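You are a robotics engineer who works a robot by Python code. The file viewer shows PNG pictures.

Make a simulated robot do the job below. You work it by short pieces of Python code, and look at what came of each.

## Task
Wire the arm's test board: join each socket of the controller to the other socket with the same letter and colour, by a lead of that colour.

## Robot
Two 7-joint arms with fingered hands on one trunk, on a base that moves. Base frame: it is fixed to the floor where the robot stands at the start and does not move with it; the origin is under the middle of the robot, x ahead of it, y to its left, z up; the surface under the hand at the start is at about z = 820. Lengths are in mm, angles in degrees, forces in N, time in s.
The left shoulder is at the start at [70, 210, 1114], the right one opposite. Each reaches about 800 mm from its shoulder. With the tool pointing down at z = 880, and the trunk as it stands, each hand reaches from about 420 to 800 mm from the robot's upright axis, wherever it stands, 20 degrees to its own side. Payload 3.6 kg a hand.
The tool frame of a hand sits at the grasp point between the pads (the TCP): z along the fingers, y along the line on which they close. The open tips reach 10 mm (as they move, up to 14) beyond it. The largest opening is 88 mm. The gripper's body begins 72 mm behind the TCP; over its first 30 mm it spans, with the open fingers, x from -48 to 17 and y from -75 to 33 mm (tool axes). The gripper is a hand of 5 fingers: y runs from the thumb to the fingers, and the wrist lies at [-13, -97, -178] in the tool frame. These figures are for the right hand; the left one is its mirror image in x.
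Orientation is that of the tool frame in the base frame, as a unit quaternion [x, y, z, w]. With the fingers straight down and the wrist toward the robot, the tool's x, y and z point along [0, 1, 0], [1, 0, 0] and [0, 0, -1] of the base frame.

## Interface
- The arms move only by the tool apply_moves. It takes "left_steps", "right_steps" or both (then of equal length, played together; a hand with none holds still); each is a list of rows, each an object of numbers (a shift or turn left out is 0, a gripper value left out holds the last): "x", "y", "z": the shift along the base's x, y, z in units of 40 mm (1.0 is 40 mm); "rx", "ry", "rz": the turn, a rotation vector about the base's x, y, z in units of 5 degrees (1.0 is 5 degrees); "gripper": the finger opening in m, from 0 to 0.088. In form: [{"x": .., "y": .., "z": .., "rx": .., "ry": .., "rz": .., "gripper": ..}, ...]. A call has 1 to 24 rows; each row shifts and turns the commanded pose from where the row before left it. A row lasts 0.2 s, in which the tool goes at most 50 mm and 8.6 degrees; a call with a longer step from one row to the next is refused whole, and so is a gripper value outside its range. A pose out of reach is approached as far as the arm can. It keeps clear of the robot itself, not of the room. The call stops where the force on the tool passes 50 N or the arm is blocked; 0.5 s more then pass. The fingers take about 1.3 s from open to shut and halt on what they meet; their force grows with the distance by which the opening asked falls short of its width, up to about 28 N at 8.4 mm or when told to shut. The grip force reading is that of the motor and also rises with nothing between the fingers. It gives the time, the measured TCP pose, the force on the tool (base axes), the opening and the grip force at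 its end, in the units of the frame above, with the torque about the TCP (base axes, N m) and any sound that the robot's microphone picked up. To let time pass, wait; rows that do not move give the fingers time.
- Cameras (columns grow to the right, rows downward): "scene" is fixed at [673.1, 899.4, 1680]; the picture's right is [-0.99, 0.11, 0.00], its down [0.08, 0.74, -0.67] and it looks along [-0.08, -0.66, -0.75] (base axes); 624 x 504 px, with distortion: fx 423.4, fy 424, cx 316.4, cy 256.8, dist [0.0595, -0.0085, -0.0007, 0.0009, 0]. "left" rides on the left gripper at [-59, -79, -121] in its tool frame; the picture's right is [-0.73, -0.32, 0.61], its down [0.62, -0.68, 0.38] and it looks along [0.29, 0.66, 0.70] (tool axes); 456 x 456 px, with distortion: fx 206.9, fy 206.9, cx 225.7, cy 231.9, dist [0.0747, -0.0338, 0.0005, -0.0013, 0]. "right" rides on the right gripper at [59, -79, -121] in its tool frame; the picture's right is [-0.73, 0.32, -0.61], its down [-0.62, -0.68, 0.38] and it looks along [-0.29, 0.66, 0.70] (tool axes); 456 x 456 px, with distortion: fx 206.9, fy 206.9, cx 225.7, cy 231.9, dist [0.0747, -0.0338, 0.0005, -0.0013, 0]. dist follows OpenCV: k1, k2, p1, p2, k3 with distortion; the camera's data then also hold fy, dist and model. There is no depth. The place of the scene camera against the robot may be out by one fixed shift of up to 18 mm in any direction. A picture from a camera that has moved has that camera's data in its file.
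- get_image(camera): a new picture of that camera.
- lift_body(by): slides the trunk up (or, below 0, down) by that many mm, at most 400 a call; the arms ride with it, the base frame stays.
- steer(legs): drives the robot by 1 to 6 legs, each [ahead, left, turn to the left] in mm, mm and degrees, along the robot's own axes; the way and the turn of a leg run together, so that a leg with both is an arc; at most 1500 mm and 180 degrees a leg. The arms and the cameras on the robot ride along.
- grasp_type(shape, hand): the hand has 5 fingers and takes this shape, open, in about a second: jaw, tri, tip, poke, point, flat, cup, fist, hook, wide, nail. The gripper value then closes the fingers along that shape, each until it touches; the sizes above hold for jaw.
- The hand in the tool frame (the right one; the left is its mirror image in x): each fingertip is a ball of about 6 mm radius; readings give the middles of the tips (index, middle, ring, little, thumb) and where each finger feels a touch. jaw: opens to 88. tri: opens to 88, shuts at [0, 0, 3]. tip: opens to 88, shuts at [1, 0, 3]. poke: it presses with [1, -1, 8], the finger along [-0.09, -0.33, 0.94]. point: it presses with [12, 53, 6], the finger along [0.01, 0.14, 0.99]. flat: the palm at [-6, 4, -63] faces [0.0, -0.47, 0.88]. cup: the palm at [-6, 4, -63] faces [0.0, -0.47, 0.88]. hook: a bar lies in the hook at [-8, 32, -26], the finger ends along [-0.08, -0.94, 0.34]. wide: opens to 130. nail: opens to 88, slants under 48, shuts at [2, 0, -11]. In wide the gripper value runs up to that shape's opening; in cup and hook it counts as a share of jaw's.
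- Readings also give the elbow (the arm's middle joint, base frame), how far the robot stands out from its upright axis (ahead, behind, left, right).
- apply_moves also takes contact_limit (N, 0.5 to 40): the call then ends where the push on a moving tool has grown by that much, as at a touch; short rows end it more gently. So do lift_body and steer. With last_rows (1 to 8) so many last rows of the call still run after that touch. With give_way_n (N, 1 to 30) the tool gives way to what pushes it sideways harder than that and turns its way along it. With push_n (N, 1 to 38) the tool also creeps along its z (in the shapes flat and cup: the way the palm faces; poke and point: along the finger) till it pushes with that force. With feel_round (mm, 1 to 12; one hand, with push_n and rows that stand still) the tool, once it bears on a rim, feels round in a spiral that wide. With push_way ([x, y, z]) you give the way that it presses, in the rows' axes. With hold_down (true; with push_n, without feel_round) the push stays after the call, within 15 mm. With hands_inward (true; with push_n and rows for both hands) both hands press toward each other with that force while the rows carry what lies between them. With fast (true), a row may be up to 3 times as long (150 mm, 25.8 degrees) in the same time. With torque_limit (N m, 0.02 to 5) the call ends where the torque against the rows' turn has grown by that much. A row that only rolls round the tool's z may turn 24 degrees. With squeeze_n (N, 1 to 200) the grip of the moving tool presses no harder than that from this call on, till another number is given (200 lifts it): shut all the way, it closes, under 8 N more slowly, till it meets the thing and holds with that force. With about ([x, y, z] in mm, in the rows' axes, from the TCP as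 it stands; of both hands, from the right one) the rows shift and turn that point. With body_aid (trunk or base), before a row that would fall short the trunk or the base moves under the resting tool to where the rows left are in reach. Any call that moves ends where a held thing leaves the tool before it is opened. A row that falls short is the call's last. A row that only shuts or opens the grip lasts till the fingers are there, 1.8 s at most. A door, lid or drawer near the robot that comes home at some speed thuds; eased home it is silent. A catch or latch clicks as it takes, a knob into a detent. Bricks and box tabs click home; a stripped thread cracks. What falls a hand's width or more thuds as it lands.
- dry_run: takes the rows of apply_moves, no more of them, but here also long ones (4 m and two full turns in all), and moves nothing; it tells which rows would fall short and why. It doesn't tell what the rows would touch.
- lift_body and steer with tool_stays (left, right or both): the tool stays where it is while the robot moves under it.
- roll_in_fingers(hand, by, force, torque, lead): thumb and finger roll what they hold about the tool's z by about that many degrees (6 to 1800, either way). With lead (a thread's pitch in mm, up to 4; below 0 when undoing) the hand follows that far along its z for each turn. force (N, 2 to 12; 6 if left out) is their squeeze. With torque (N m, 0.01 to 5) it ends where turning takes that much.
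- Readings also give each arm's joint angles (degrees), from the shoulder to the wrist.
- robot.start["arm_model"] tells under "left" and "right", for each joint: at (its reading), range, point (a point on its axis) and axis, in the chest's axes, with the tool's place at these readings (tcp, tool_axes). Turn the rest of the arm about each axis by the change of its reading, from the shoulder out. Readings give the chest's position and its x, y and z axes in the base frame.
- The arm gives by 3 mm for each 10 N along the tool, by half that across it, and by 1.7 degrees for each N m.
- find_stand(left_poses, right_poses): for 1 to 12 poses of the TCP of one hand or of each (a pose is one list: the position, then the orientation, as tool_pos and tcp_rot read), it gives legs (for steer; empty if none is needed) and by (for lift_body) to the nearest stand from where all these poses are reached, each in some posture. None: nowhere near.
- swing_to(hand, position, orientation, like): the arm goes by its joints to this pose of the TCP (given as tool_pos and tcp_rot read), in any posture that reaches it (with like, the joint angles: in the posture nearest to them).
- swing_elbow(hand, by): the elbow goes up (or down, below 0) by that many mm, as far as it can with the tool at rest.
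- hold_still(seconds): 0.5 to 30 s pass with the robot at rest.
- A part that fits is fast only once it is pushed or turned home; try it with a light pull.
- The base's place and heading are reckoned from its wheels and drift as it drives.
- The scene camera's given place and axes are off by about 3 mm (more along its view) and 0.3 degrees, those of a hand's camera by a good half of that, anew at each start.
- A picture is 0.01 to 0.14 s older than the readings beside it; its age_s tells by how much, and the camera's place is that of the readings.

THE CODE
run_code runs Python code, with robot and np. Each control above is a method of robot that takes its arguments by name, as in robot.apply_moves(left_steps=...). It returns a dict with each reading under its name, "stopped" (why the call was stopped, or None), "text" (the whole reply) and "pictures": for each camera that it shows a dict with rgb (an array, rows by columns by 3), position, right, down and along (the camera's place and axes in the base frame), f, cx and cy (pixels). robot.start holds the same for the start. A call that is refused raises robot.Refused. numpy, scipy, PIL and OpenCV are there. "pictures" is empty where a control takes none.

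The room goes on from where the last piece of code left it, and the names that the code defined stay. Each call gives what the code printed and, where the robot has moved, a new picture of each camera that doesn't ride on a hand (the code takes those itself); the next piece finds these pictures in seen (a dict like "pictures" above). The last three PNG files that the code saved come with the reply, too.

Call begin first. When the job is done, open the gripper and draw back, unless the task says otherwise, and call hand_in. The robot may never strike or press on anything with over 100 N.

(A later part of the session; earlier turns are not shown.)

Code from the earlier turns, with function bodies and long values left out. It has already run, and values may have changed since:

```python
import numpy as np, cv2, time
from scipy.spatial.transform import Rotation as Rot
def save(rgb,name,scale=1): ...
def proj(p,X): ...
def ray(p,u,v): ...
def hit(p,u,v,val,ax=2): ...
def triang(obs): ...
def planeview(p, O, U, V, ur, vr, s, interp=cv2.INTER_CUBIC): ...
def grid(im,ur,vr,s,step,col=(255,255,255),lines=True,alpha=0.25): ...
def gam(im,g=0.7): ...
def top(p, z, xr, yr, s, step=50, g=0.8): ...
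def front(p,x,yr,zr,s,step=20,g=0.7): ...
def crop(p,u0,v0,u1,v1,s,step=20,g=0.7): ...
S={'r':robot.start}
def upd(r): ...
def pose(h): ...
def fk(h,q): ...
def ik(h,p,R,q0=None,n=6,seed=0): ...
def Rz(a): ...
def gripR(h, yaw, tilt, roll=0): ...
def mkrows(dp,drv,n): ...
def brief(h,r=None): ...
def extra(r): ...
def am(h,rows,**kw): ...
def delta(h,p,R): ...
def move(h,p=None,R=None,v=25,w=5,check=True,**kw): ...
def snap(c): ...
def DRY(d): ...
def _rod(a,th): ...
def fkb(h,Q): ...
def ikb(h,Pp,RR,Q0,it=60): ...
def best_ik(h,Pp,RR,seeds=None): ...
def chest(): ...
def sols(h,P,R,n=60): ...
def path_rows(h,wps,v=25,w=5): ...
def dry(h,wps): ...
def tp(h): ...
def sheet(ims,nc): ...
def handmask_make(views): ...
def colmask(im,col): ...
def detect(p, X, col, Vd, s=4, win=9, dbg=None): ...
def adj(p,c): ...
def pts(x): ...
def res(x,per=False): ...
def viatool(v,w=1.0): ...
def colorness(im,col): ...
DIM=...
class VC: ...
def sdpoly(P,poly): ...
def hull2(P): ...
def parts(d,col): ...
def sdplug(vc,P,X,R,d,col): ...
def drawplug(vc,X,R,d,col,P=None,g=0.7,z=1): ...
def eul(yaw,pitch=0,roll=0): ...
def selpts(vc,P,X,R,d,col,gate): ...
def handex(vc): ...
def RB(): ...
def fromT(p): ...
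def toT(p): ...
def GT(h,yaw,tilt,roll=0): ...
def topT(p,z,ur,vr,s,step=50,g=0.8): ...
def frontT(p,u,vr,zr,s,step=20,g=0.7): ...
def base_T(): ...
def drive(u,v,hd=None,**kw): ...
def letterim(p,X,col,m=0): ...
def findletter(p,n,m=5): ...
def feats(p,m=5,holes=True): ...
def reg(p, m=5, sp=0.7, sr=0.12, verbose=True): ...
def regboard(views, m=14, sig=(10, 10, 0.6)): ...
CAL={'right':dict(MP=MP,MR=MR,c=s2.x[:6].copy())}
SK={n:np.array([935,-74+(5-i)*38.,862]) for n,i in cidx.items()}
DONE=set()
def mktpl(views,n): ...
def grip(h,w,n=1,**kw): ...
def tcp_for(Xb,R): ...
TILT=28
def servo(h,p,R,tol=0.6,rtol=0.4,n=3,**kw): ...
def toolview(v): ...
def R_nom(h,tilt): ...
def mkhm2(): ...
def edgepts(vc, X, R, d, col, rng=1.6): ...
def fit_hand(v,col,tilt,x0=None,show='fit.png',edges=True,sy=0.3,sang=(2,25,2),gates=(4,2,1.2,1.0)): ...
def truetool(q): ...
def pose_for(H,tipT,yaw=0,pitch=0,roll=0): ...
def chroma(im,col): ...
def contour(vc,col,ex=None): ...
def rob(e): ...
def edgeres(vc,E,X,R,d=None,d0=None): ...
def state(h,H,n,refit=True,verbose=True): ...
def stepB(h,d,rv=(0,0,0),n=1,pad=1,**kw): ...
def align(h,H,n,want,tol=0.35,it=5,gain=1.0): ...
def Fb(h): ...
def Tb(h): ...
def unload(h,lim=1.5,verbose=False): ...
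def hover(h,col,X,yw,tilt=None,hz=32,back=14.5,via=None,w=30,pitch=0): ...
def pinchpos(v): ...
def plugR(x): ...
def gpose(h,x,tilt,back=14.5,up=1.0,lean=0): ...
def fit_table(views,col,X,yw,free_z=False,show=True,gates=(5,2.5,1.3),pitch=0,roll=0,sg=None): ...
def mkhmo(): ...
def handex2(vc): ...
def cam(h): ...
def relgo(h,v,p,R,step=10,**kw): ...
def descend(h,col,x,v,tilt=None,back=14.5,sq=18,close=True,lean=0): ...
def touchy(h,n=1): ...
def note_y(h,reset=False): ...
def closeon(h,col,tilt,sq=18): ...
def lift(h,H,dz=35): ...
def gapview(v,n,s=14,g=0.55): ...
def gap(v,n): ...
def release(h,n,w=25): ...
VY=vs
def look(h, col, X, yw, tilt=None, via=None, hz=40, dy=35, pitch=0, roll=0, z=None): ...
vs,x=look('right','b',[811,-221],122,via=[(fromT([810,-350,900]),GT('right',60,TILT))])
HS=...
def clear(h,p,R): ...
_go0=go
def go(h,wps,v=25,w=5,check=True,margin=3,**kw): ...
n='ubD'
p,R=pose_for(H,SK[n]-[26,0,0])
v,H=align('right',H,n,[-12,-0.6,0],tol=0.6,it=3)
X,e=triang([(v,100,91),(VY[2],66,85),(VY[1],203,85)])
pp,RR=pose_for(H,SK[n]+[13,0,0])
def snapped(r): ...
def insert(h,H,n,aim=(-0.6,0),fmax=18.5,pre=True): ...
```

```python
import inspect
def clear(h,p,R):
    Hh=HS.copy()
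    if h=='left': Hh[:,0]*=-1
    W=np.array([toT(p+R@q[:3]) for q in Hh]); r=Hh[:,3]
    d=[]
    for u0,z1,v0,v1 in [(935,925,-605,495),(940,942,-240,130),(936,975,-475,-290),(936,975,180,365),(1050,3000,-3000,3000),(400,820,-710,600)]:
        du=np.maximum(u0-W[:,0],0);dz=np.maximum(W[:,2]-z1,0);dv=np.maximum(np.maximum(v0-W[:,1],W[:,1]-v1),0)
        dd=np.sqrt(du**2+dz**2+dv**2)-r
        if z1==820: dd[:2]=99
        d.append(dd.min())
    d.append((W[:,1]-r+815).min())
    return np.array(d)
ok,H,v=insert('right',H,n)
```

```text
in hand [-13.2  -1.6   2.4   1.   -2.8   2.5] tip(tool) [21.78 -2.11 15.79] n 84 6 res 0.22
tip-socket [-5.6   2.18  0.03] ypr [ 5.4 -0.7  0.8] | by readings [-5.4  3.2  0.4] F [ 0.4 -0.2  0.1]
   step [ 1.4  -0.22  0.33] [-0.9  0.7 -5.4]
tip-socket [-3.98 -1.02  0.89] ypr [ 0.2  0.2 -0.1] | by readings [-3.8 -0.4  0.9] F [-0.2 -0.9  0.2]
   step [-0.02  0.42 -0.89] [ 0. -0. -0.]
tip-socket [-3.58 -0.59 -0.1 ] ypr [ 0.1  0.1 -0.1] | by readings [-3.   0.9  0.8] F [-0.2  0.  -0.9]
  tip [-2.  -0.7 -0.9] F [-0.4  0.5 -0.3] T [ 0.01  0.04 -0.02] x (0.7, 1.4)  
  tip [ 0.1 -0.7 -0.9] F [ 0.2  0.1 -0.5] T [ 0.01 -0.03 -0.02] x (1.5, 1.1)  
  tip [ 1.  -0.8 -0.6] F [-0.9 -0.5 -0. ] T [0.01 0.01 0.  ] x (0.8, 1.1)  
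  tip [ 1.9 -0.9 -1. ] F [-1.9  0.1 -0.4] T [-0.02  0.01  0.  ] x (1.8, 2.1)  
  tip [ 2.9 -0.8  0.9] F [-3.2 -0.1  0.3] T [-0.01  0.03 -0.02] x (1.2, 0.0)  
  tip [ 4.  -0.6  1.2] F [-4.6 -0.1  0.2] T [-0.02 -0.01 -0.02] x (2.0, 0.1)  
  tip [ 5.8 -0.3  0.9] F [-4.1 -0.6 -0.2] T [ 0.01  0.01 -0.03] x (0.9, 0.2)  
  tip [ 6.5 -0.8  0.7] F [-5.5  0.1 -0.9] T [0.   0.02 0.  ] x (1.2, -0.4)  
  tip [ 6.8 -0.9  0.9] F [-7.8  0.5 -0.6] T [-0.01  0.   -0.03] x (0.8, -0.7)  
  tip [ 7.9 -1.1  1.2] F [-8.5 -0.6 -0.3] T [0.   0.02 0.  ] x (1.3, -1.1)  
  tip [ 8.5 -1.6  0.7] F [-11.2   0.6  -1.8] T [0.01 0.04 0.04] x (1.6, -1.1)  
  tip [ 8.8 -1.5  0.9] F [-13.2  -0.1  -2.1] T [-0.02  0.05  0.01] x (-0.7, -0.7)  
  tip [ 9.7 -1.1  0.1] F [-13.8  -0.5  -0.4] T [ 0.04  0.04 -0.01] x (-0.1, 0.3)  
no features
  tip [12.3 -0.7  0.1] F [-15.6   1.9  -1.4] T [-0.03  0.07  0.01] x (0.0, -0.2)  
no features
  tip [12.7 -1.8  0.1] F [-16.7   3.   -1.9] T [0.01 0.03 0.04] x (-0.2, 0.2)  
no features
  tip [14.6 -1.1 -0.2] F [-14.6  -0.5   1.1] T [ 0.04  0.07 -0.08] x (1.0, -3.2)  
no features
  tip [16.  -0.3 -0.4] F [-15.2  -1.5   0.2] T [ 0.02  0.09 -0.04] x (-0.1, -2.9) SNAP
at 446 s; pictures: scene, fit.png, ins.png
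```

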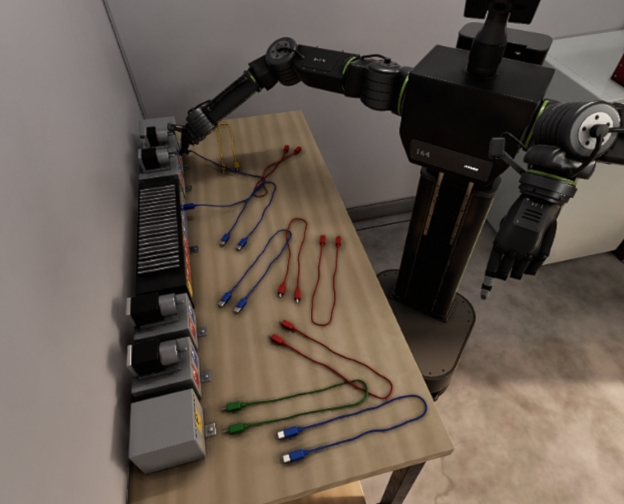

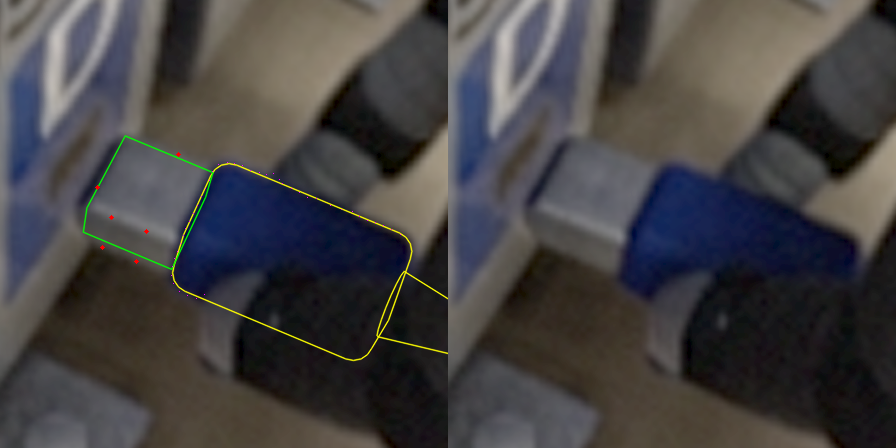

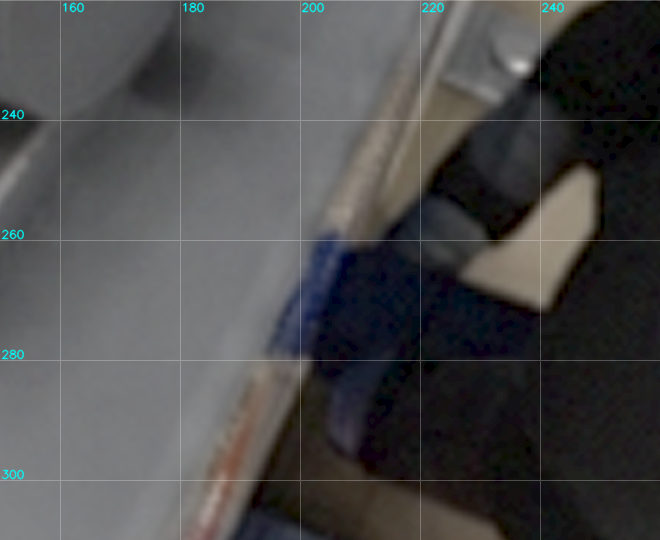

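```python
v=release('right',n); DONE.add(n)
go('right',[(fromT([800,-440,930]),GT('right',20,TILT)),(fromT([660,-400,980]),GT('right',70,10))])
v=cam('right');save(gam(v['rgb'],0.7),'cam.png',2)
save(topT(v,824,(460,940),(-700,100),2,50),'a.png');print(brief('right'))
```

```text
released; gap -0.8 []
Traceback (most recent call last):
  File "code59", line 3, in <module>
    go('right',[(fromT([800,-440,930]),GT('right',20,TILT)),(fromT([660,-400,980]),GT('right',70,10))])
    ~~^^^^^^^^^^^^^^^^^^^^^^^^^^^^^^^^^^^^^^^^^^^^^^^^^^^^^^^^^^^^^^^^^^^^^^^^^^^^^^^^^^^^^^^^^^^^^^^^^
  File "code55", line 23, in go
    return _go0(h,wps,v,w,check,**kw)
  File "code13", line 21, in go
    if 'every row is in reach' not in t: raise RuntimeError(t)
                                         ^^^^^^^^^^^^^^^^^^^^^
RuntimeError: right hand would fall short: row 13, 14, 15, 16 (row 13: joint 2, 7 at its end (1 is at the shoulder); short by 9.0 mm and 2.0 degrees; another posture of the arm reaches the last pose; with body_aid the robot looks for a place from which the rows are in reach)
at 456 s; pictures: scene, rel.png
```

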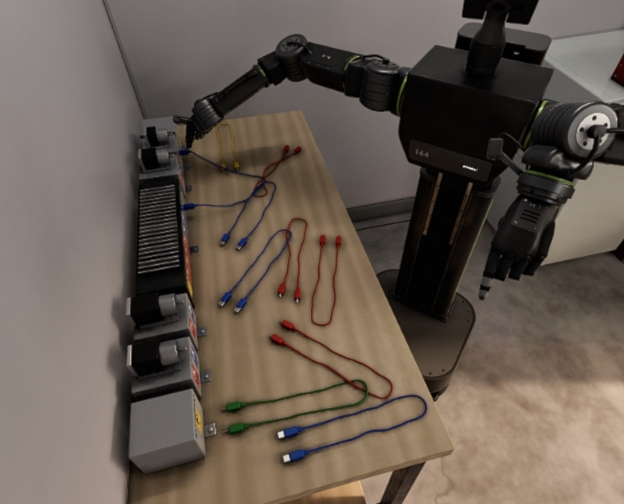

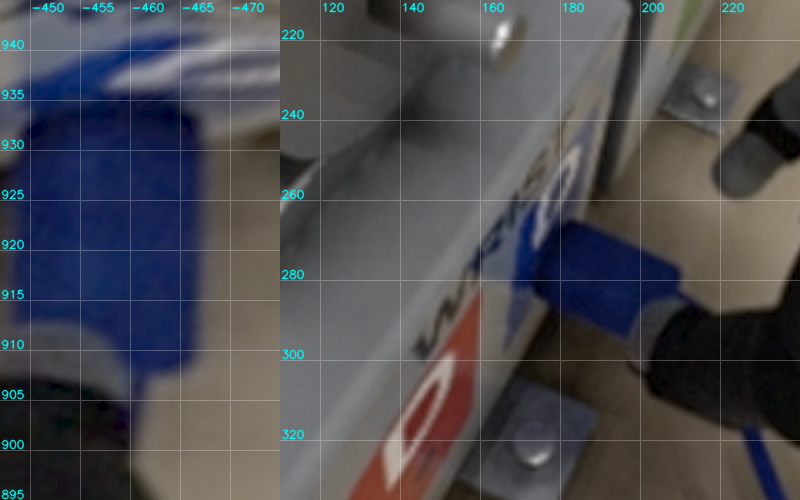

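```python
go('right',[(fromT([810,-470,930]),GT('right',30,TILT)),(fromT([740,-520,930]),GT('right',100,15))])
v=cam('right');save(gam(v['rgb'],0.7),'cam.png',2)
save(topT(v,824,(460,940),(-700,100),2,50),'a.png');print(brief('right'))
save(topT(seen['scene'],824,(460,940),(-700,650),1.3,50),'b.png')
```

```text
right pos [809.0, -417.2, 932.0] F [0.3, 0.6, 0.8] w 27.0 gf 0.0 q [101, 137, -100, 64, 119, -65, -42]
at 463 s; pictures: scene, cam.png, a.png, b.png
```

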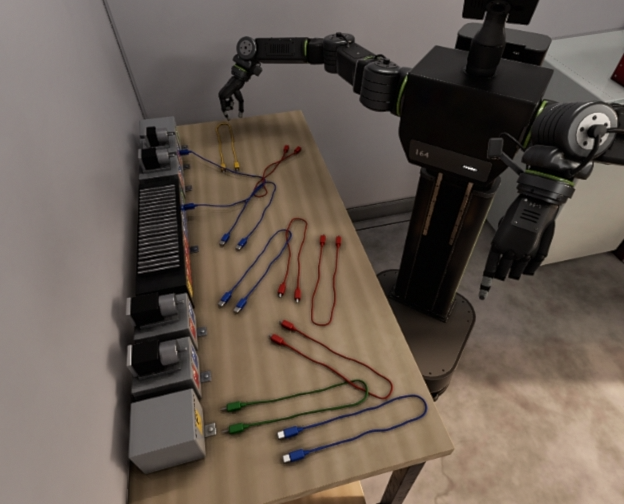

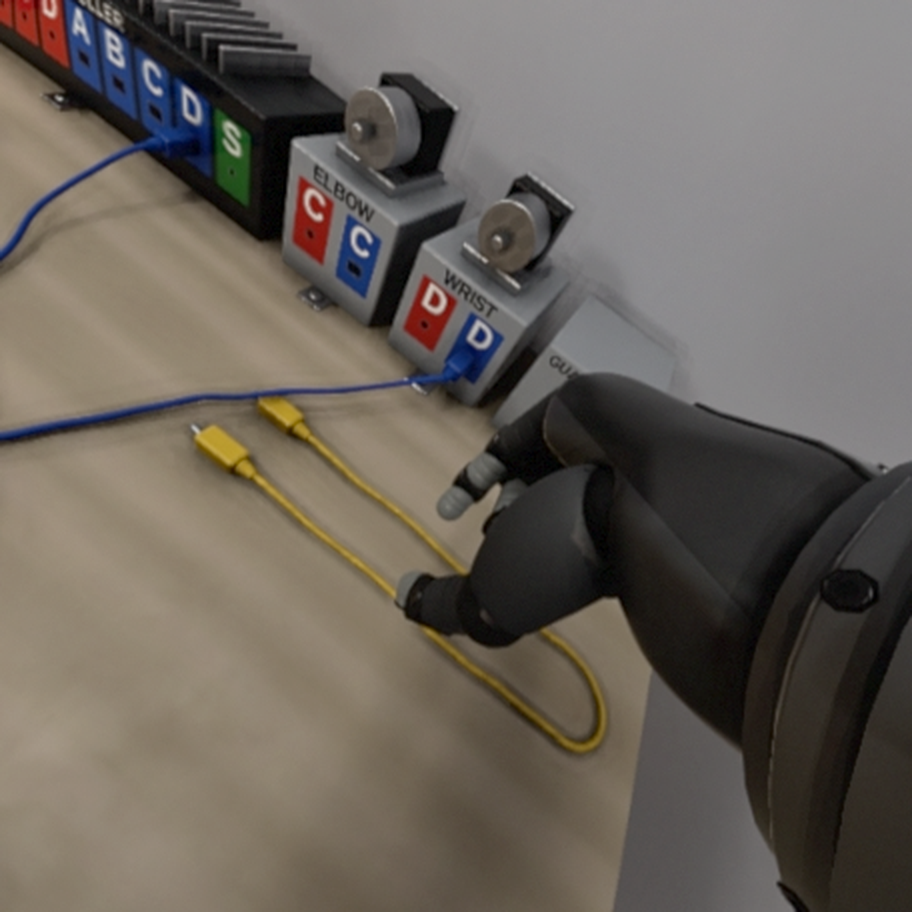

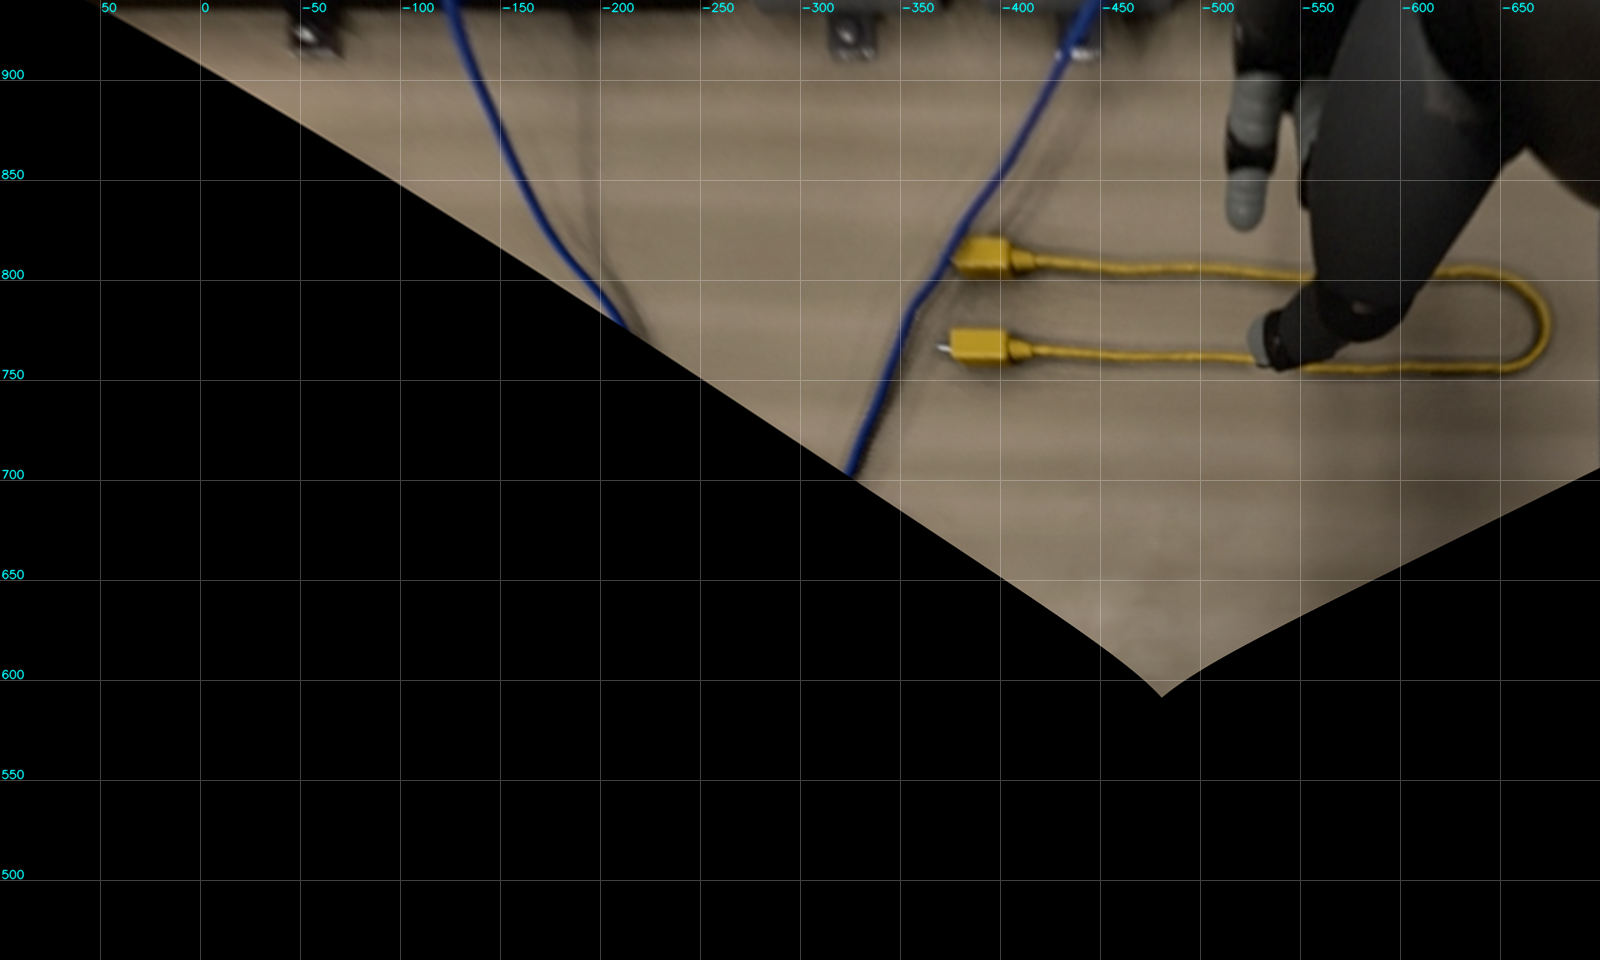

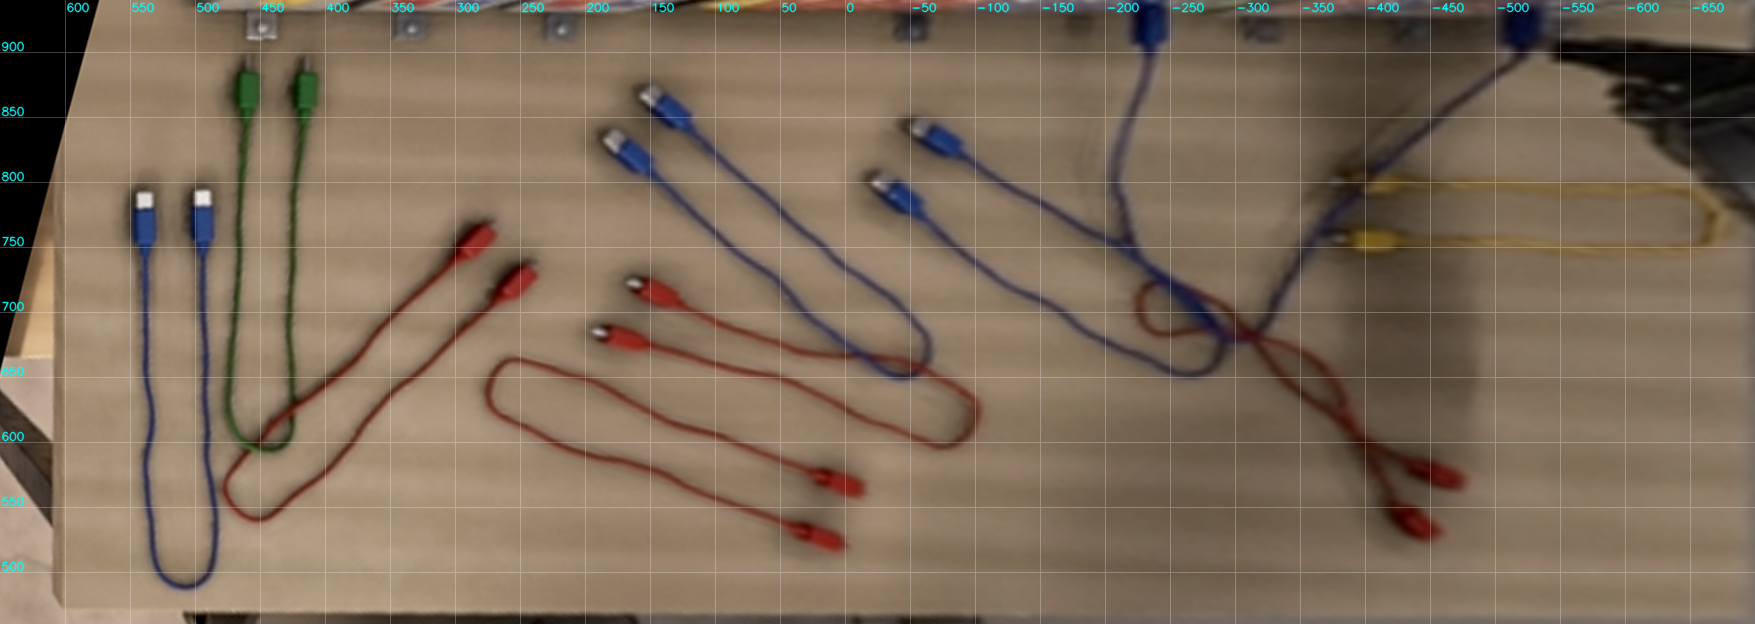

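```python
wps=[(fromT([740,-400,900]),GT('right',90,15)),(fromT([745,-330,880]),GT('right',90,15))]
print(dry('right',wps))
go('right',wps)
v=cam('right');save(gam(v['rgb'],0.7),'cam.png',2)
save(topT(v,824,(580,800),(-420,-140),5,20),'a.png');print(brief('right'))
```

```text
every row is in reach
right pos [784.2, -225.2, 879.7] F [-0.6, 0.1, 0.2] w 27.0 gf 0.0 q [74, 136, -113, 113, 87, -14, 24]
at 468 s; pictures: scene, cam.png, a.png
```

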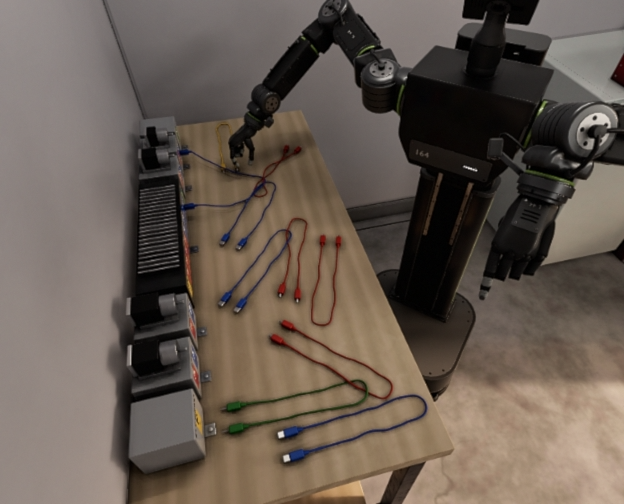

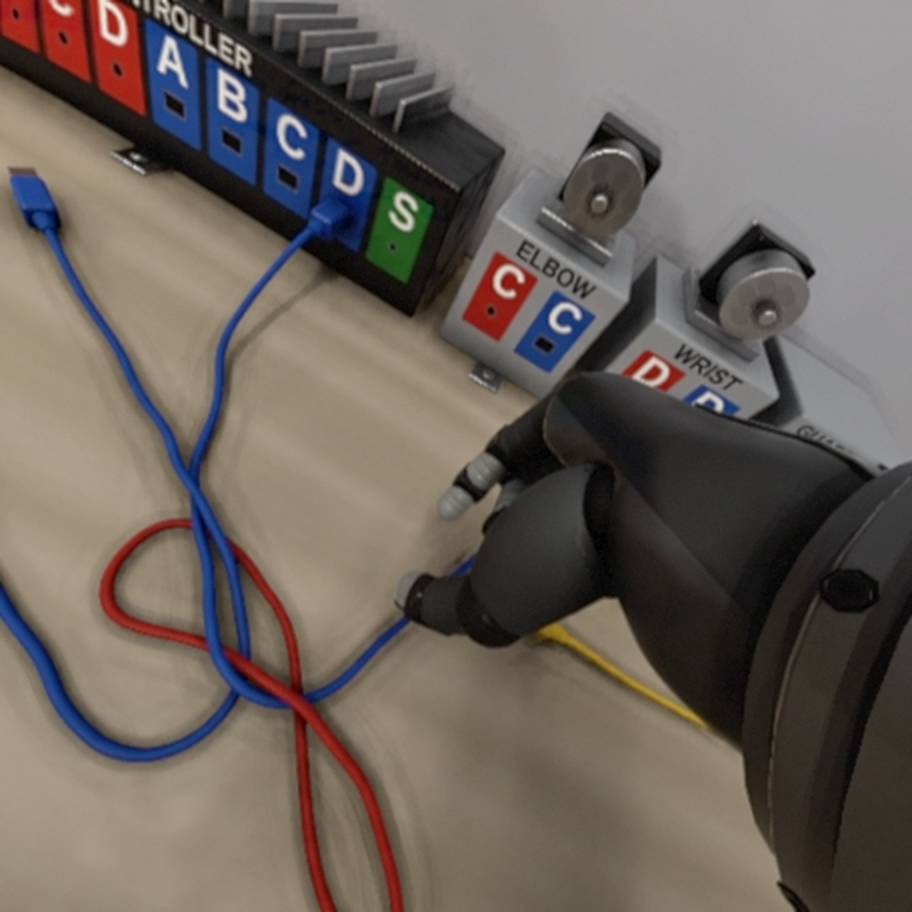

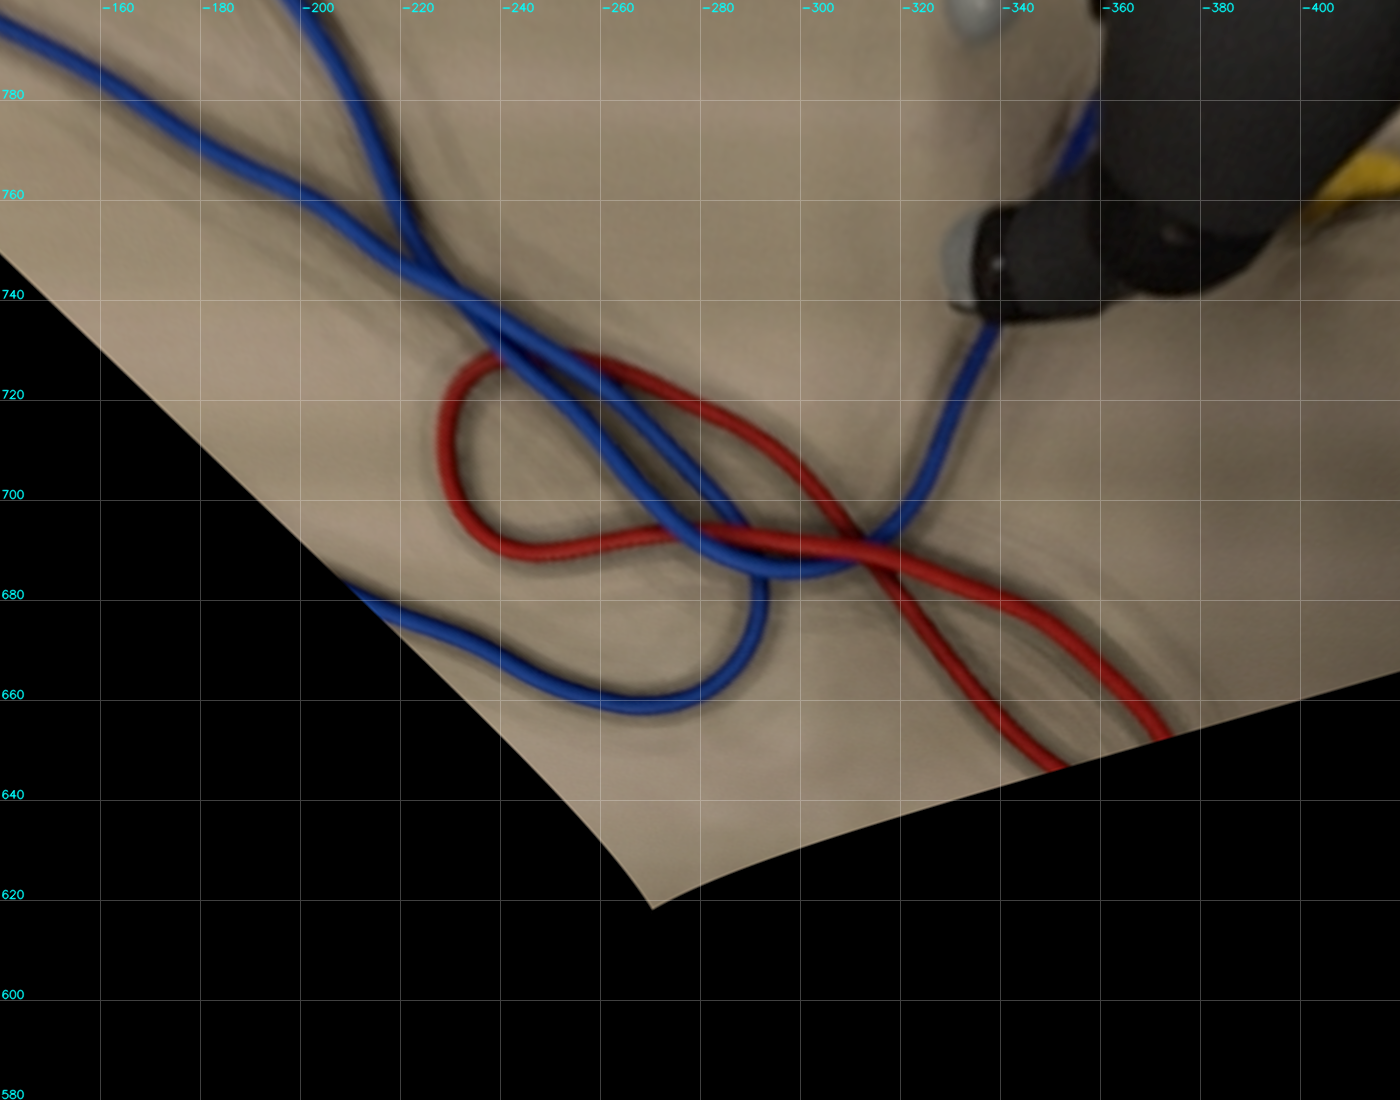

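```python
def rebase(h,u,v,hd=None):
    drive(u,v,hd); am(h,[{}]); va=cam(h); regboard([va]); return va
go('right',[(fromT([810,-330,915]),GT('right',55,TILT))])
va=rebase('right',200,170)
print(tp('right'))
vs,x=look('right','b',[843,-53],58);print(brief('right'))
regboard(vs)
```

```text
base [203.  173.1  44.6] None []
board shift [0.16 4.07 0.08] n [11] rms 0.06 view corr [[0.0, -0.0, -0.0]]
[ 817.9 -131.7  914.2]
plug [845.6 -58.3 827.3  58.    0.    0. ] n [208] res 0.31
plug [844.4 -58.2 828.8  56.3   4.3   1. ] n [144, 201] res 0.22
right pos [822.9, 22.3, 869.2] F [-0.33, 0.25, 0.14] w 27.0 gf 0.0 q [92, 130, -121, 113, 30, -31, 107]
board shift [0.45 0.19 0.06] n [13, 16] rms 0.08 view corr [[0.0, -0.2, 0.4], [-0.3, 0.3, -0.0]]
at 481 s; pictures: scene, cam.png, tab.png
```

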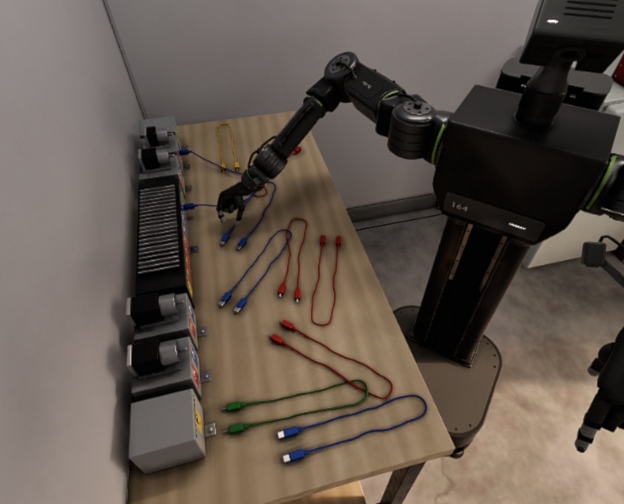

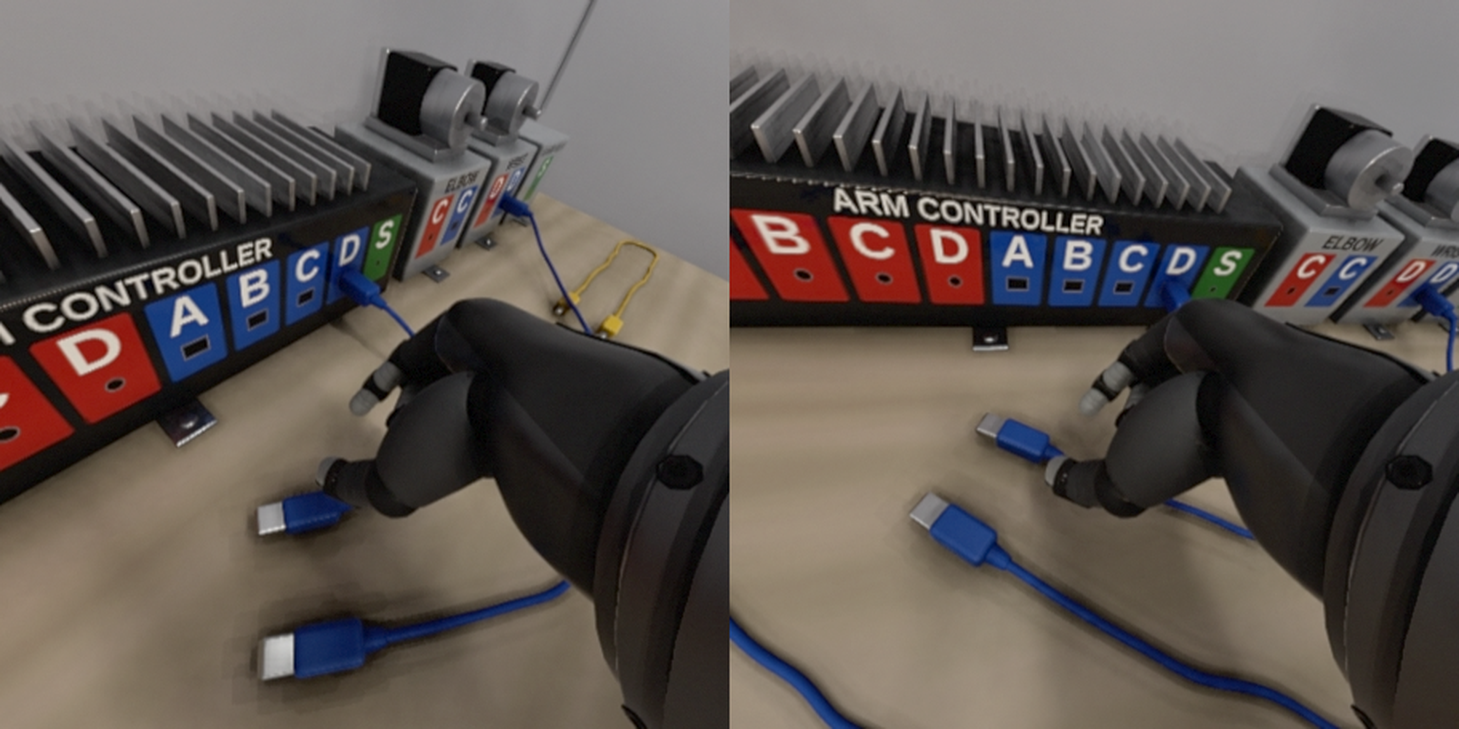

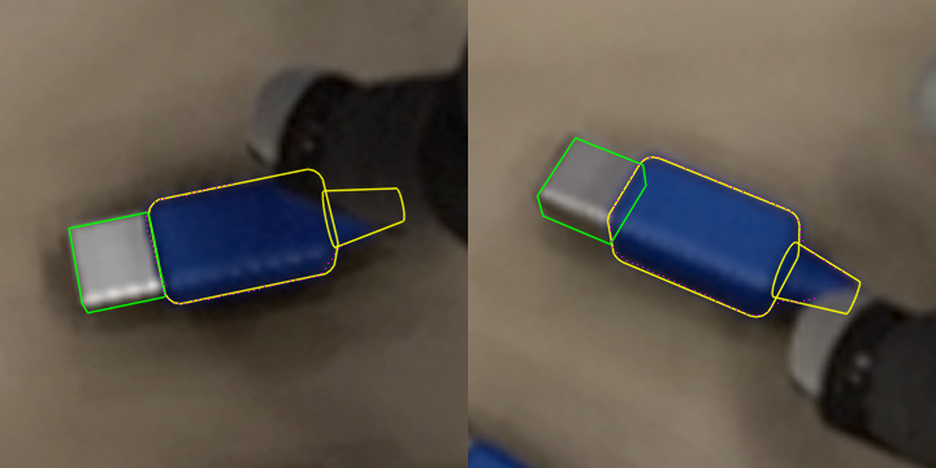

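```python
def flat(vs,col,x):
    if x[2]<830.5 and abs(x[4])<6.5 and abs(x[5])<8:
        return fit_table(vs[-1:],col,[x[0],x[1],827.5],x[3],gates=(3,1.5,1.2),show=False)
    print('not flat'); return x
x=flat(vs,'b',x)
H=descend('right','b',x,vs[1])
H=lift('right',H,45)
n='ubC'
p,R=pose_for(H,SK[n]-[26,0,0])
wps=[(fromT([830,-150,905]),GT('right',35,TILT)),(fromT([830,-330,900]),GT('right',5,TILT)),(p,R)]
print(dry('right',wps+[pose_for(H,SK[n]+[22,0,0])]))
```

```text
plug [845.  -58.6 827.5  57.6   0.    0. ] n [197] res 0.17
plug [843.  -58.6 827.5  58.    0.1   0. ] n [125] res 0.19
down [836.2 -71.1 831.1] err [-1.5 -0.8 -0.1] [0.3 0.2 0. ] w 27.0
right pos [838.4, 46.3, 830.9] F [0.09, 0.04, 0.17] w 9.3 gf 17.9 q [102, 124, -132, 108, 22, -33, 113] ['right_touch: [[1.0, 5.5, 3.3], -, -, -, [-0.6, -9.0, 2.0]]']
in hand [-13.6  -1.7   2.2   2.6   0.8  -0.6] tip(tool) [21.3  -2.9  17.25] n 83 3 res 0.16
[835.9 -73.6 876.8] [ 1.2  0.2 -0.2] gf 18.2 ['right_touch: [[1.4, 5.7, 3.5], -, -, -, [0.9, -9.4, 1.8]]']
in hand [-13.9  -1.8   2.    2.7  -1.4   0. ] tip(tool) [22.17 -3.06 16.29] n 83 5 res 0.13
every row is in reach
at 494 s; pictures: scene, pre.png, fit.png
```

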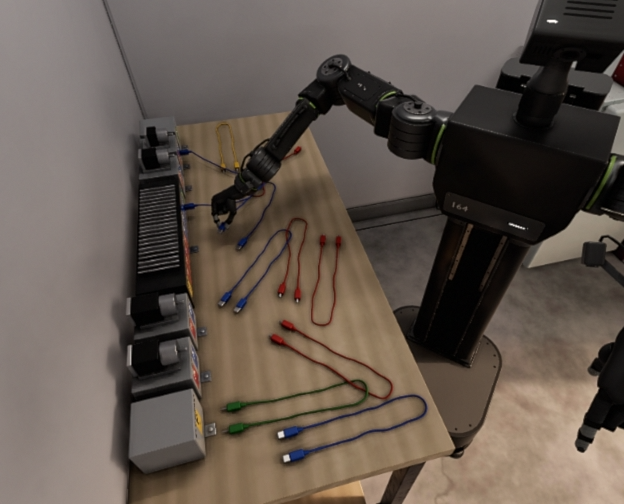

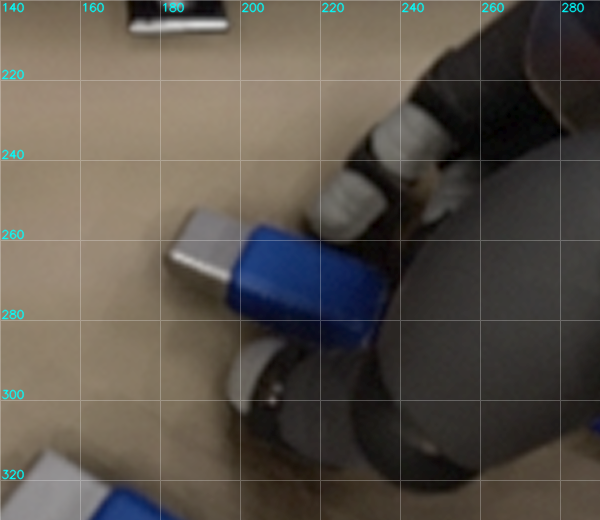

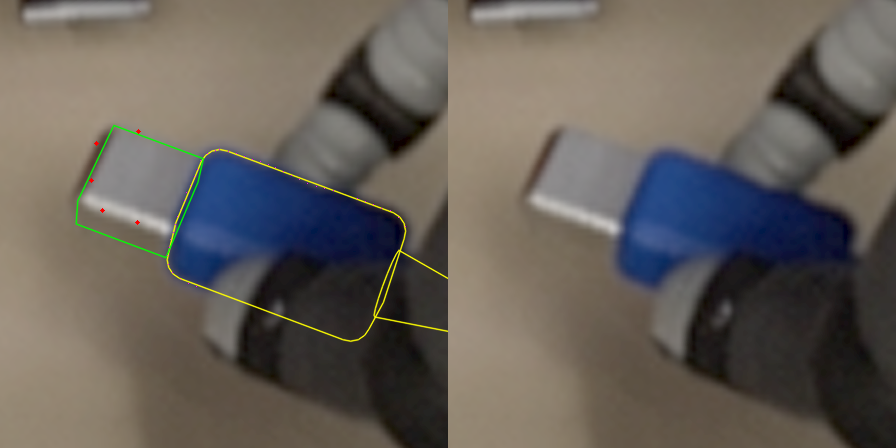

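```python
def Reff(H):
    x=H['x']; return R_nom(H.get('h','right'),H['tilt'])@eul(x[3]-np.clip(x[3],-2.5,2.5),x[4]-np.clip(x[4]*0.5,-1.5,1.5),(x[5]*0.5 if H['col']=='b' else 0))
def pose_for(H,tipT):
    Rt=RB()@Reff(H).T
    return fromT(tipT)-Rt@H['tip'],Rt
def align(h,H,n,want,tol=0.5,it=4,gain=0.9,refits=1):
    for i in range(it+1):
        v,H,tip,Rp,p,R=state(h,H,n,refit=(i<refits))
        note_y(h)
        e=np.array(want)-tip; rv=-np.degrees(Rot.from_matrix(RB().T@R@Reff(H)).as_rotvec())
        if (np.abs(e[1:]).max()<tol and abs(e[0])<1.5 and np.abs(rv).max()<1.5) or i==it: break
        if np.abs(rv).max()<1.2: rv=rv*0
        off=RB().T@R@H['tip']; d=e*gain-(Rot.from_rotvec(np.radians(rv)).apply(off)-off)
        stepB(h,d,rv,n=int(max(1,np.ceil(np.linalg.norm(d)/8),np.ceil(np.linalg.norm(rv)/3))))
    return v,H
def approach(h,H,n,via,aim=(-0.6,0)):
    p,R=pose_for(H,SK[n]-[26,0,0])
    r=go(h,via+[(p,R)],v=18,w=4,contact_limit=4)
    if r['stopped']: raise RuntimeError('stopped on the way')
    am(h,[{}]);note_y(h);print(brief(h))
    v=cam(h); save(gam(v['rgb'],0.7),'cam.png',2)
    if np.abs(reg(v,m=8).get('dpos',0)).max()>1.8: regboard([v],m=8)
    v,H=align(h,H,n,[-12,*aim],tol=0.8,it=2)
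    return H
def plug_in(h,H,n,via,aim=(-0.6,0)):
    H=approach(h,H,n,via,aim)
    ok,H,v=insert(h,H,n,aim)
    if ok:
        release(h,n); DONE.add(n); grip(h,30)
    return ok,H
ok,H=plug_in('right',H,n,wps[:2])
```

```text
['right_touch: [[1.0, 6.9, 2.4], -, -, -, [-0.6, -8.3, 2.0]]']
right pos [922.9, -220.2, 865.0] F [0.43, 0.0, -0.32] w 8.8 gf 18.0 q [106, 118, -125, 68, 42, -51, 123]
reg n=7 rms 0.16 dpos [ 0.47 -1.06  0.24] drot [ 0.12  0.18 -0.06]
in hand [-13.4  -1.5   1.7   1.   -0.3   1.3] tip(tool) [21.75 -2.   16.26] n 71 7 res 0.18
tip-socket [-26.75   1.04  -1.33] ypr [0.6 0.3 1.5] | by readings [-27.6   1.8  -1.5] F [ 0.4 -0.1 -0.3]
tip-socket [-13.88  -0.65  -0.94] ypr [0.7 0.3 1.6] | by readings [-15.6   0.8  -1. ] F [-0.1  0.4 -0.6]
tip-socket [-11.57  -1.09   0.23] ypr [0.7 0.3 1.5] | by readings [-12.8  -1.6   0.4] F [-0.1  0.7 -0.4]
in hand [-13.4  -0.5   3.2   2.4  -2.    0.9] tip(tool) [21.41 -1.63 17.02] n 72 5 res 0.28
tip-socket [-4.02  0.    0.11] ypr [ 2.  -1.4  1. ] | by readings [-5.  -0.4  0.6] F [-0.7 -0.1 -0.2]
tip-socket [-3.87 -0.62 -0.14] ypr [ 2.  -1.3  1. ] | by readings [-4.7 -0.8  0.4] F [ 0.  -0.4 -0.5]
  tip [-3.2 -0.4  0.4] F [ 0.1 -0.1 -0.2] T [ 0.01 -0.    0.  ] x (0.3, 0.0)  
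  tip [-1.6 -1.1  1.3] F [-0.3  0.2 -0.4] T [ 0.04  0.02 -0.03] x (1.2, 0.6)  
  tip [-0.4 -1.1  0.9] F [-0.7  0.7 -0.4] T [-0.   -0.03 -0.01] x (1.1, 0.0)  
  tip [ 1.3 -1.2  0.6] F [-1.5  0.8 -1. ] T [-0.01  0.02  0.02] x (1.0, 0.4)  
  tip [ 2.1 -1.1  0.6] F [-2.6  0.1 -0.4] T [-0.01  0.03  0.  ] x (-0.2, 0.6)  
  tip [ 4.1 -2.6 -1.1] F [-4.4  0.  -0.2] T [0.01 0.01 0.03] x (0.1, -0.7)  
  tip [ 5.8 -2.   0.4] F [-4.4  0.3 -0.2] T [-0.02  0.02  0.02] x (-0.5, 0.0)  
  tip [ 6.9 -2.7  0.2] F [-6.3  0.9  0.2] T [-0.06  0.01  0.03] x (0.5, -0.6)  
  tip [ 7.2 -2.5  0.5] F [-8.6  0.6 -0.2] T [-0.01  0.01  0.01] x (-0.4, -0.7)  
no features
  tip [ 6.6 -2.   1.6] F [-11.3   0.7  -0.7] T [-0.05  0.06  0.05] x (-0.1, -0.9)  
  tip [ 7.8 -2.1  1.8] F [-14.2   1.   -1.8] T [-0.06  0.04  0.02] x (0.5, -0.6)  
  tip [10.3 -3.   1.7] F [-15.9   2.6   0. ] T [ 0.03  0.04 -0.08] x (0.1, -3.5)  
  tip [10.2 -3.   1.5] F [-14.7   0.6   1.3] T [ 0.03  0.03 -0.05] x (-1.0, -2.8)  
no features
  tip [10.8 -2.6  1.8] F [-17.5   0.6   0.6] T [ 0.08  0.07 -0.08] x (-0.4, -4.9)  
no features
  tip [11.2 -2.5  1.8] F [-17.   -0.5   1.4] T [ 0.03  0.06 -0.07] x (0.3, -5.0)  
force limit
at 537 s; pictures: scene, cam.png, fit.png, ins.png
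```

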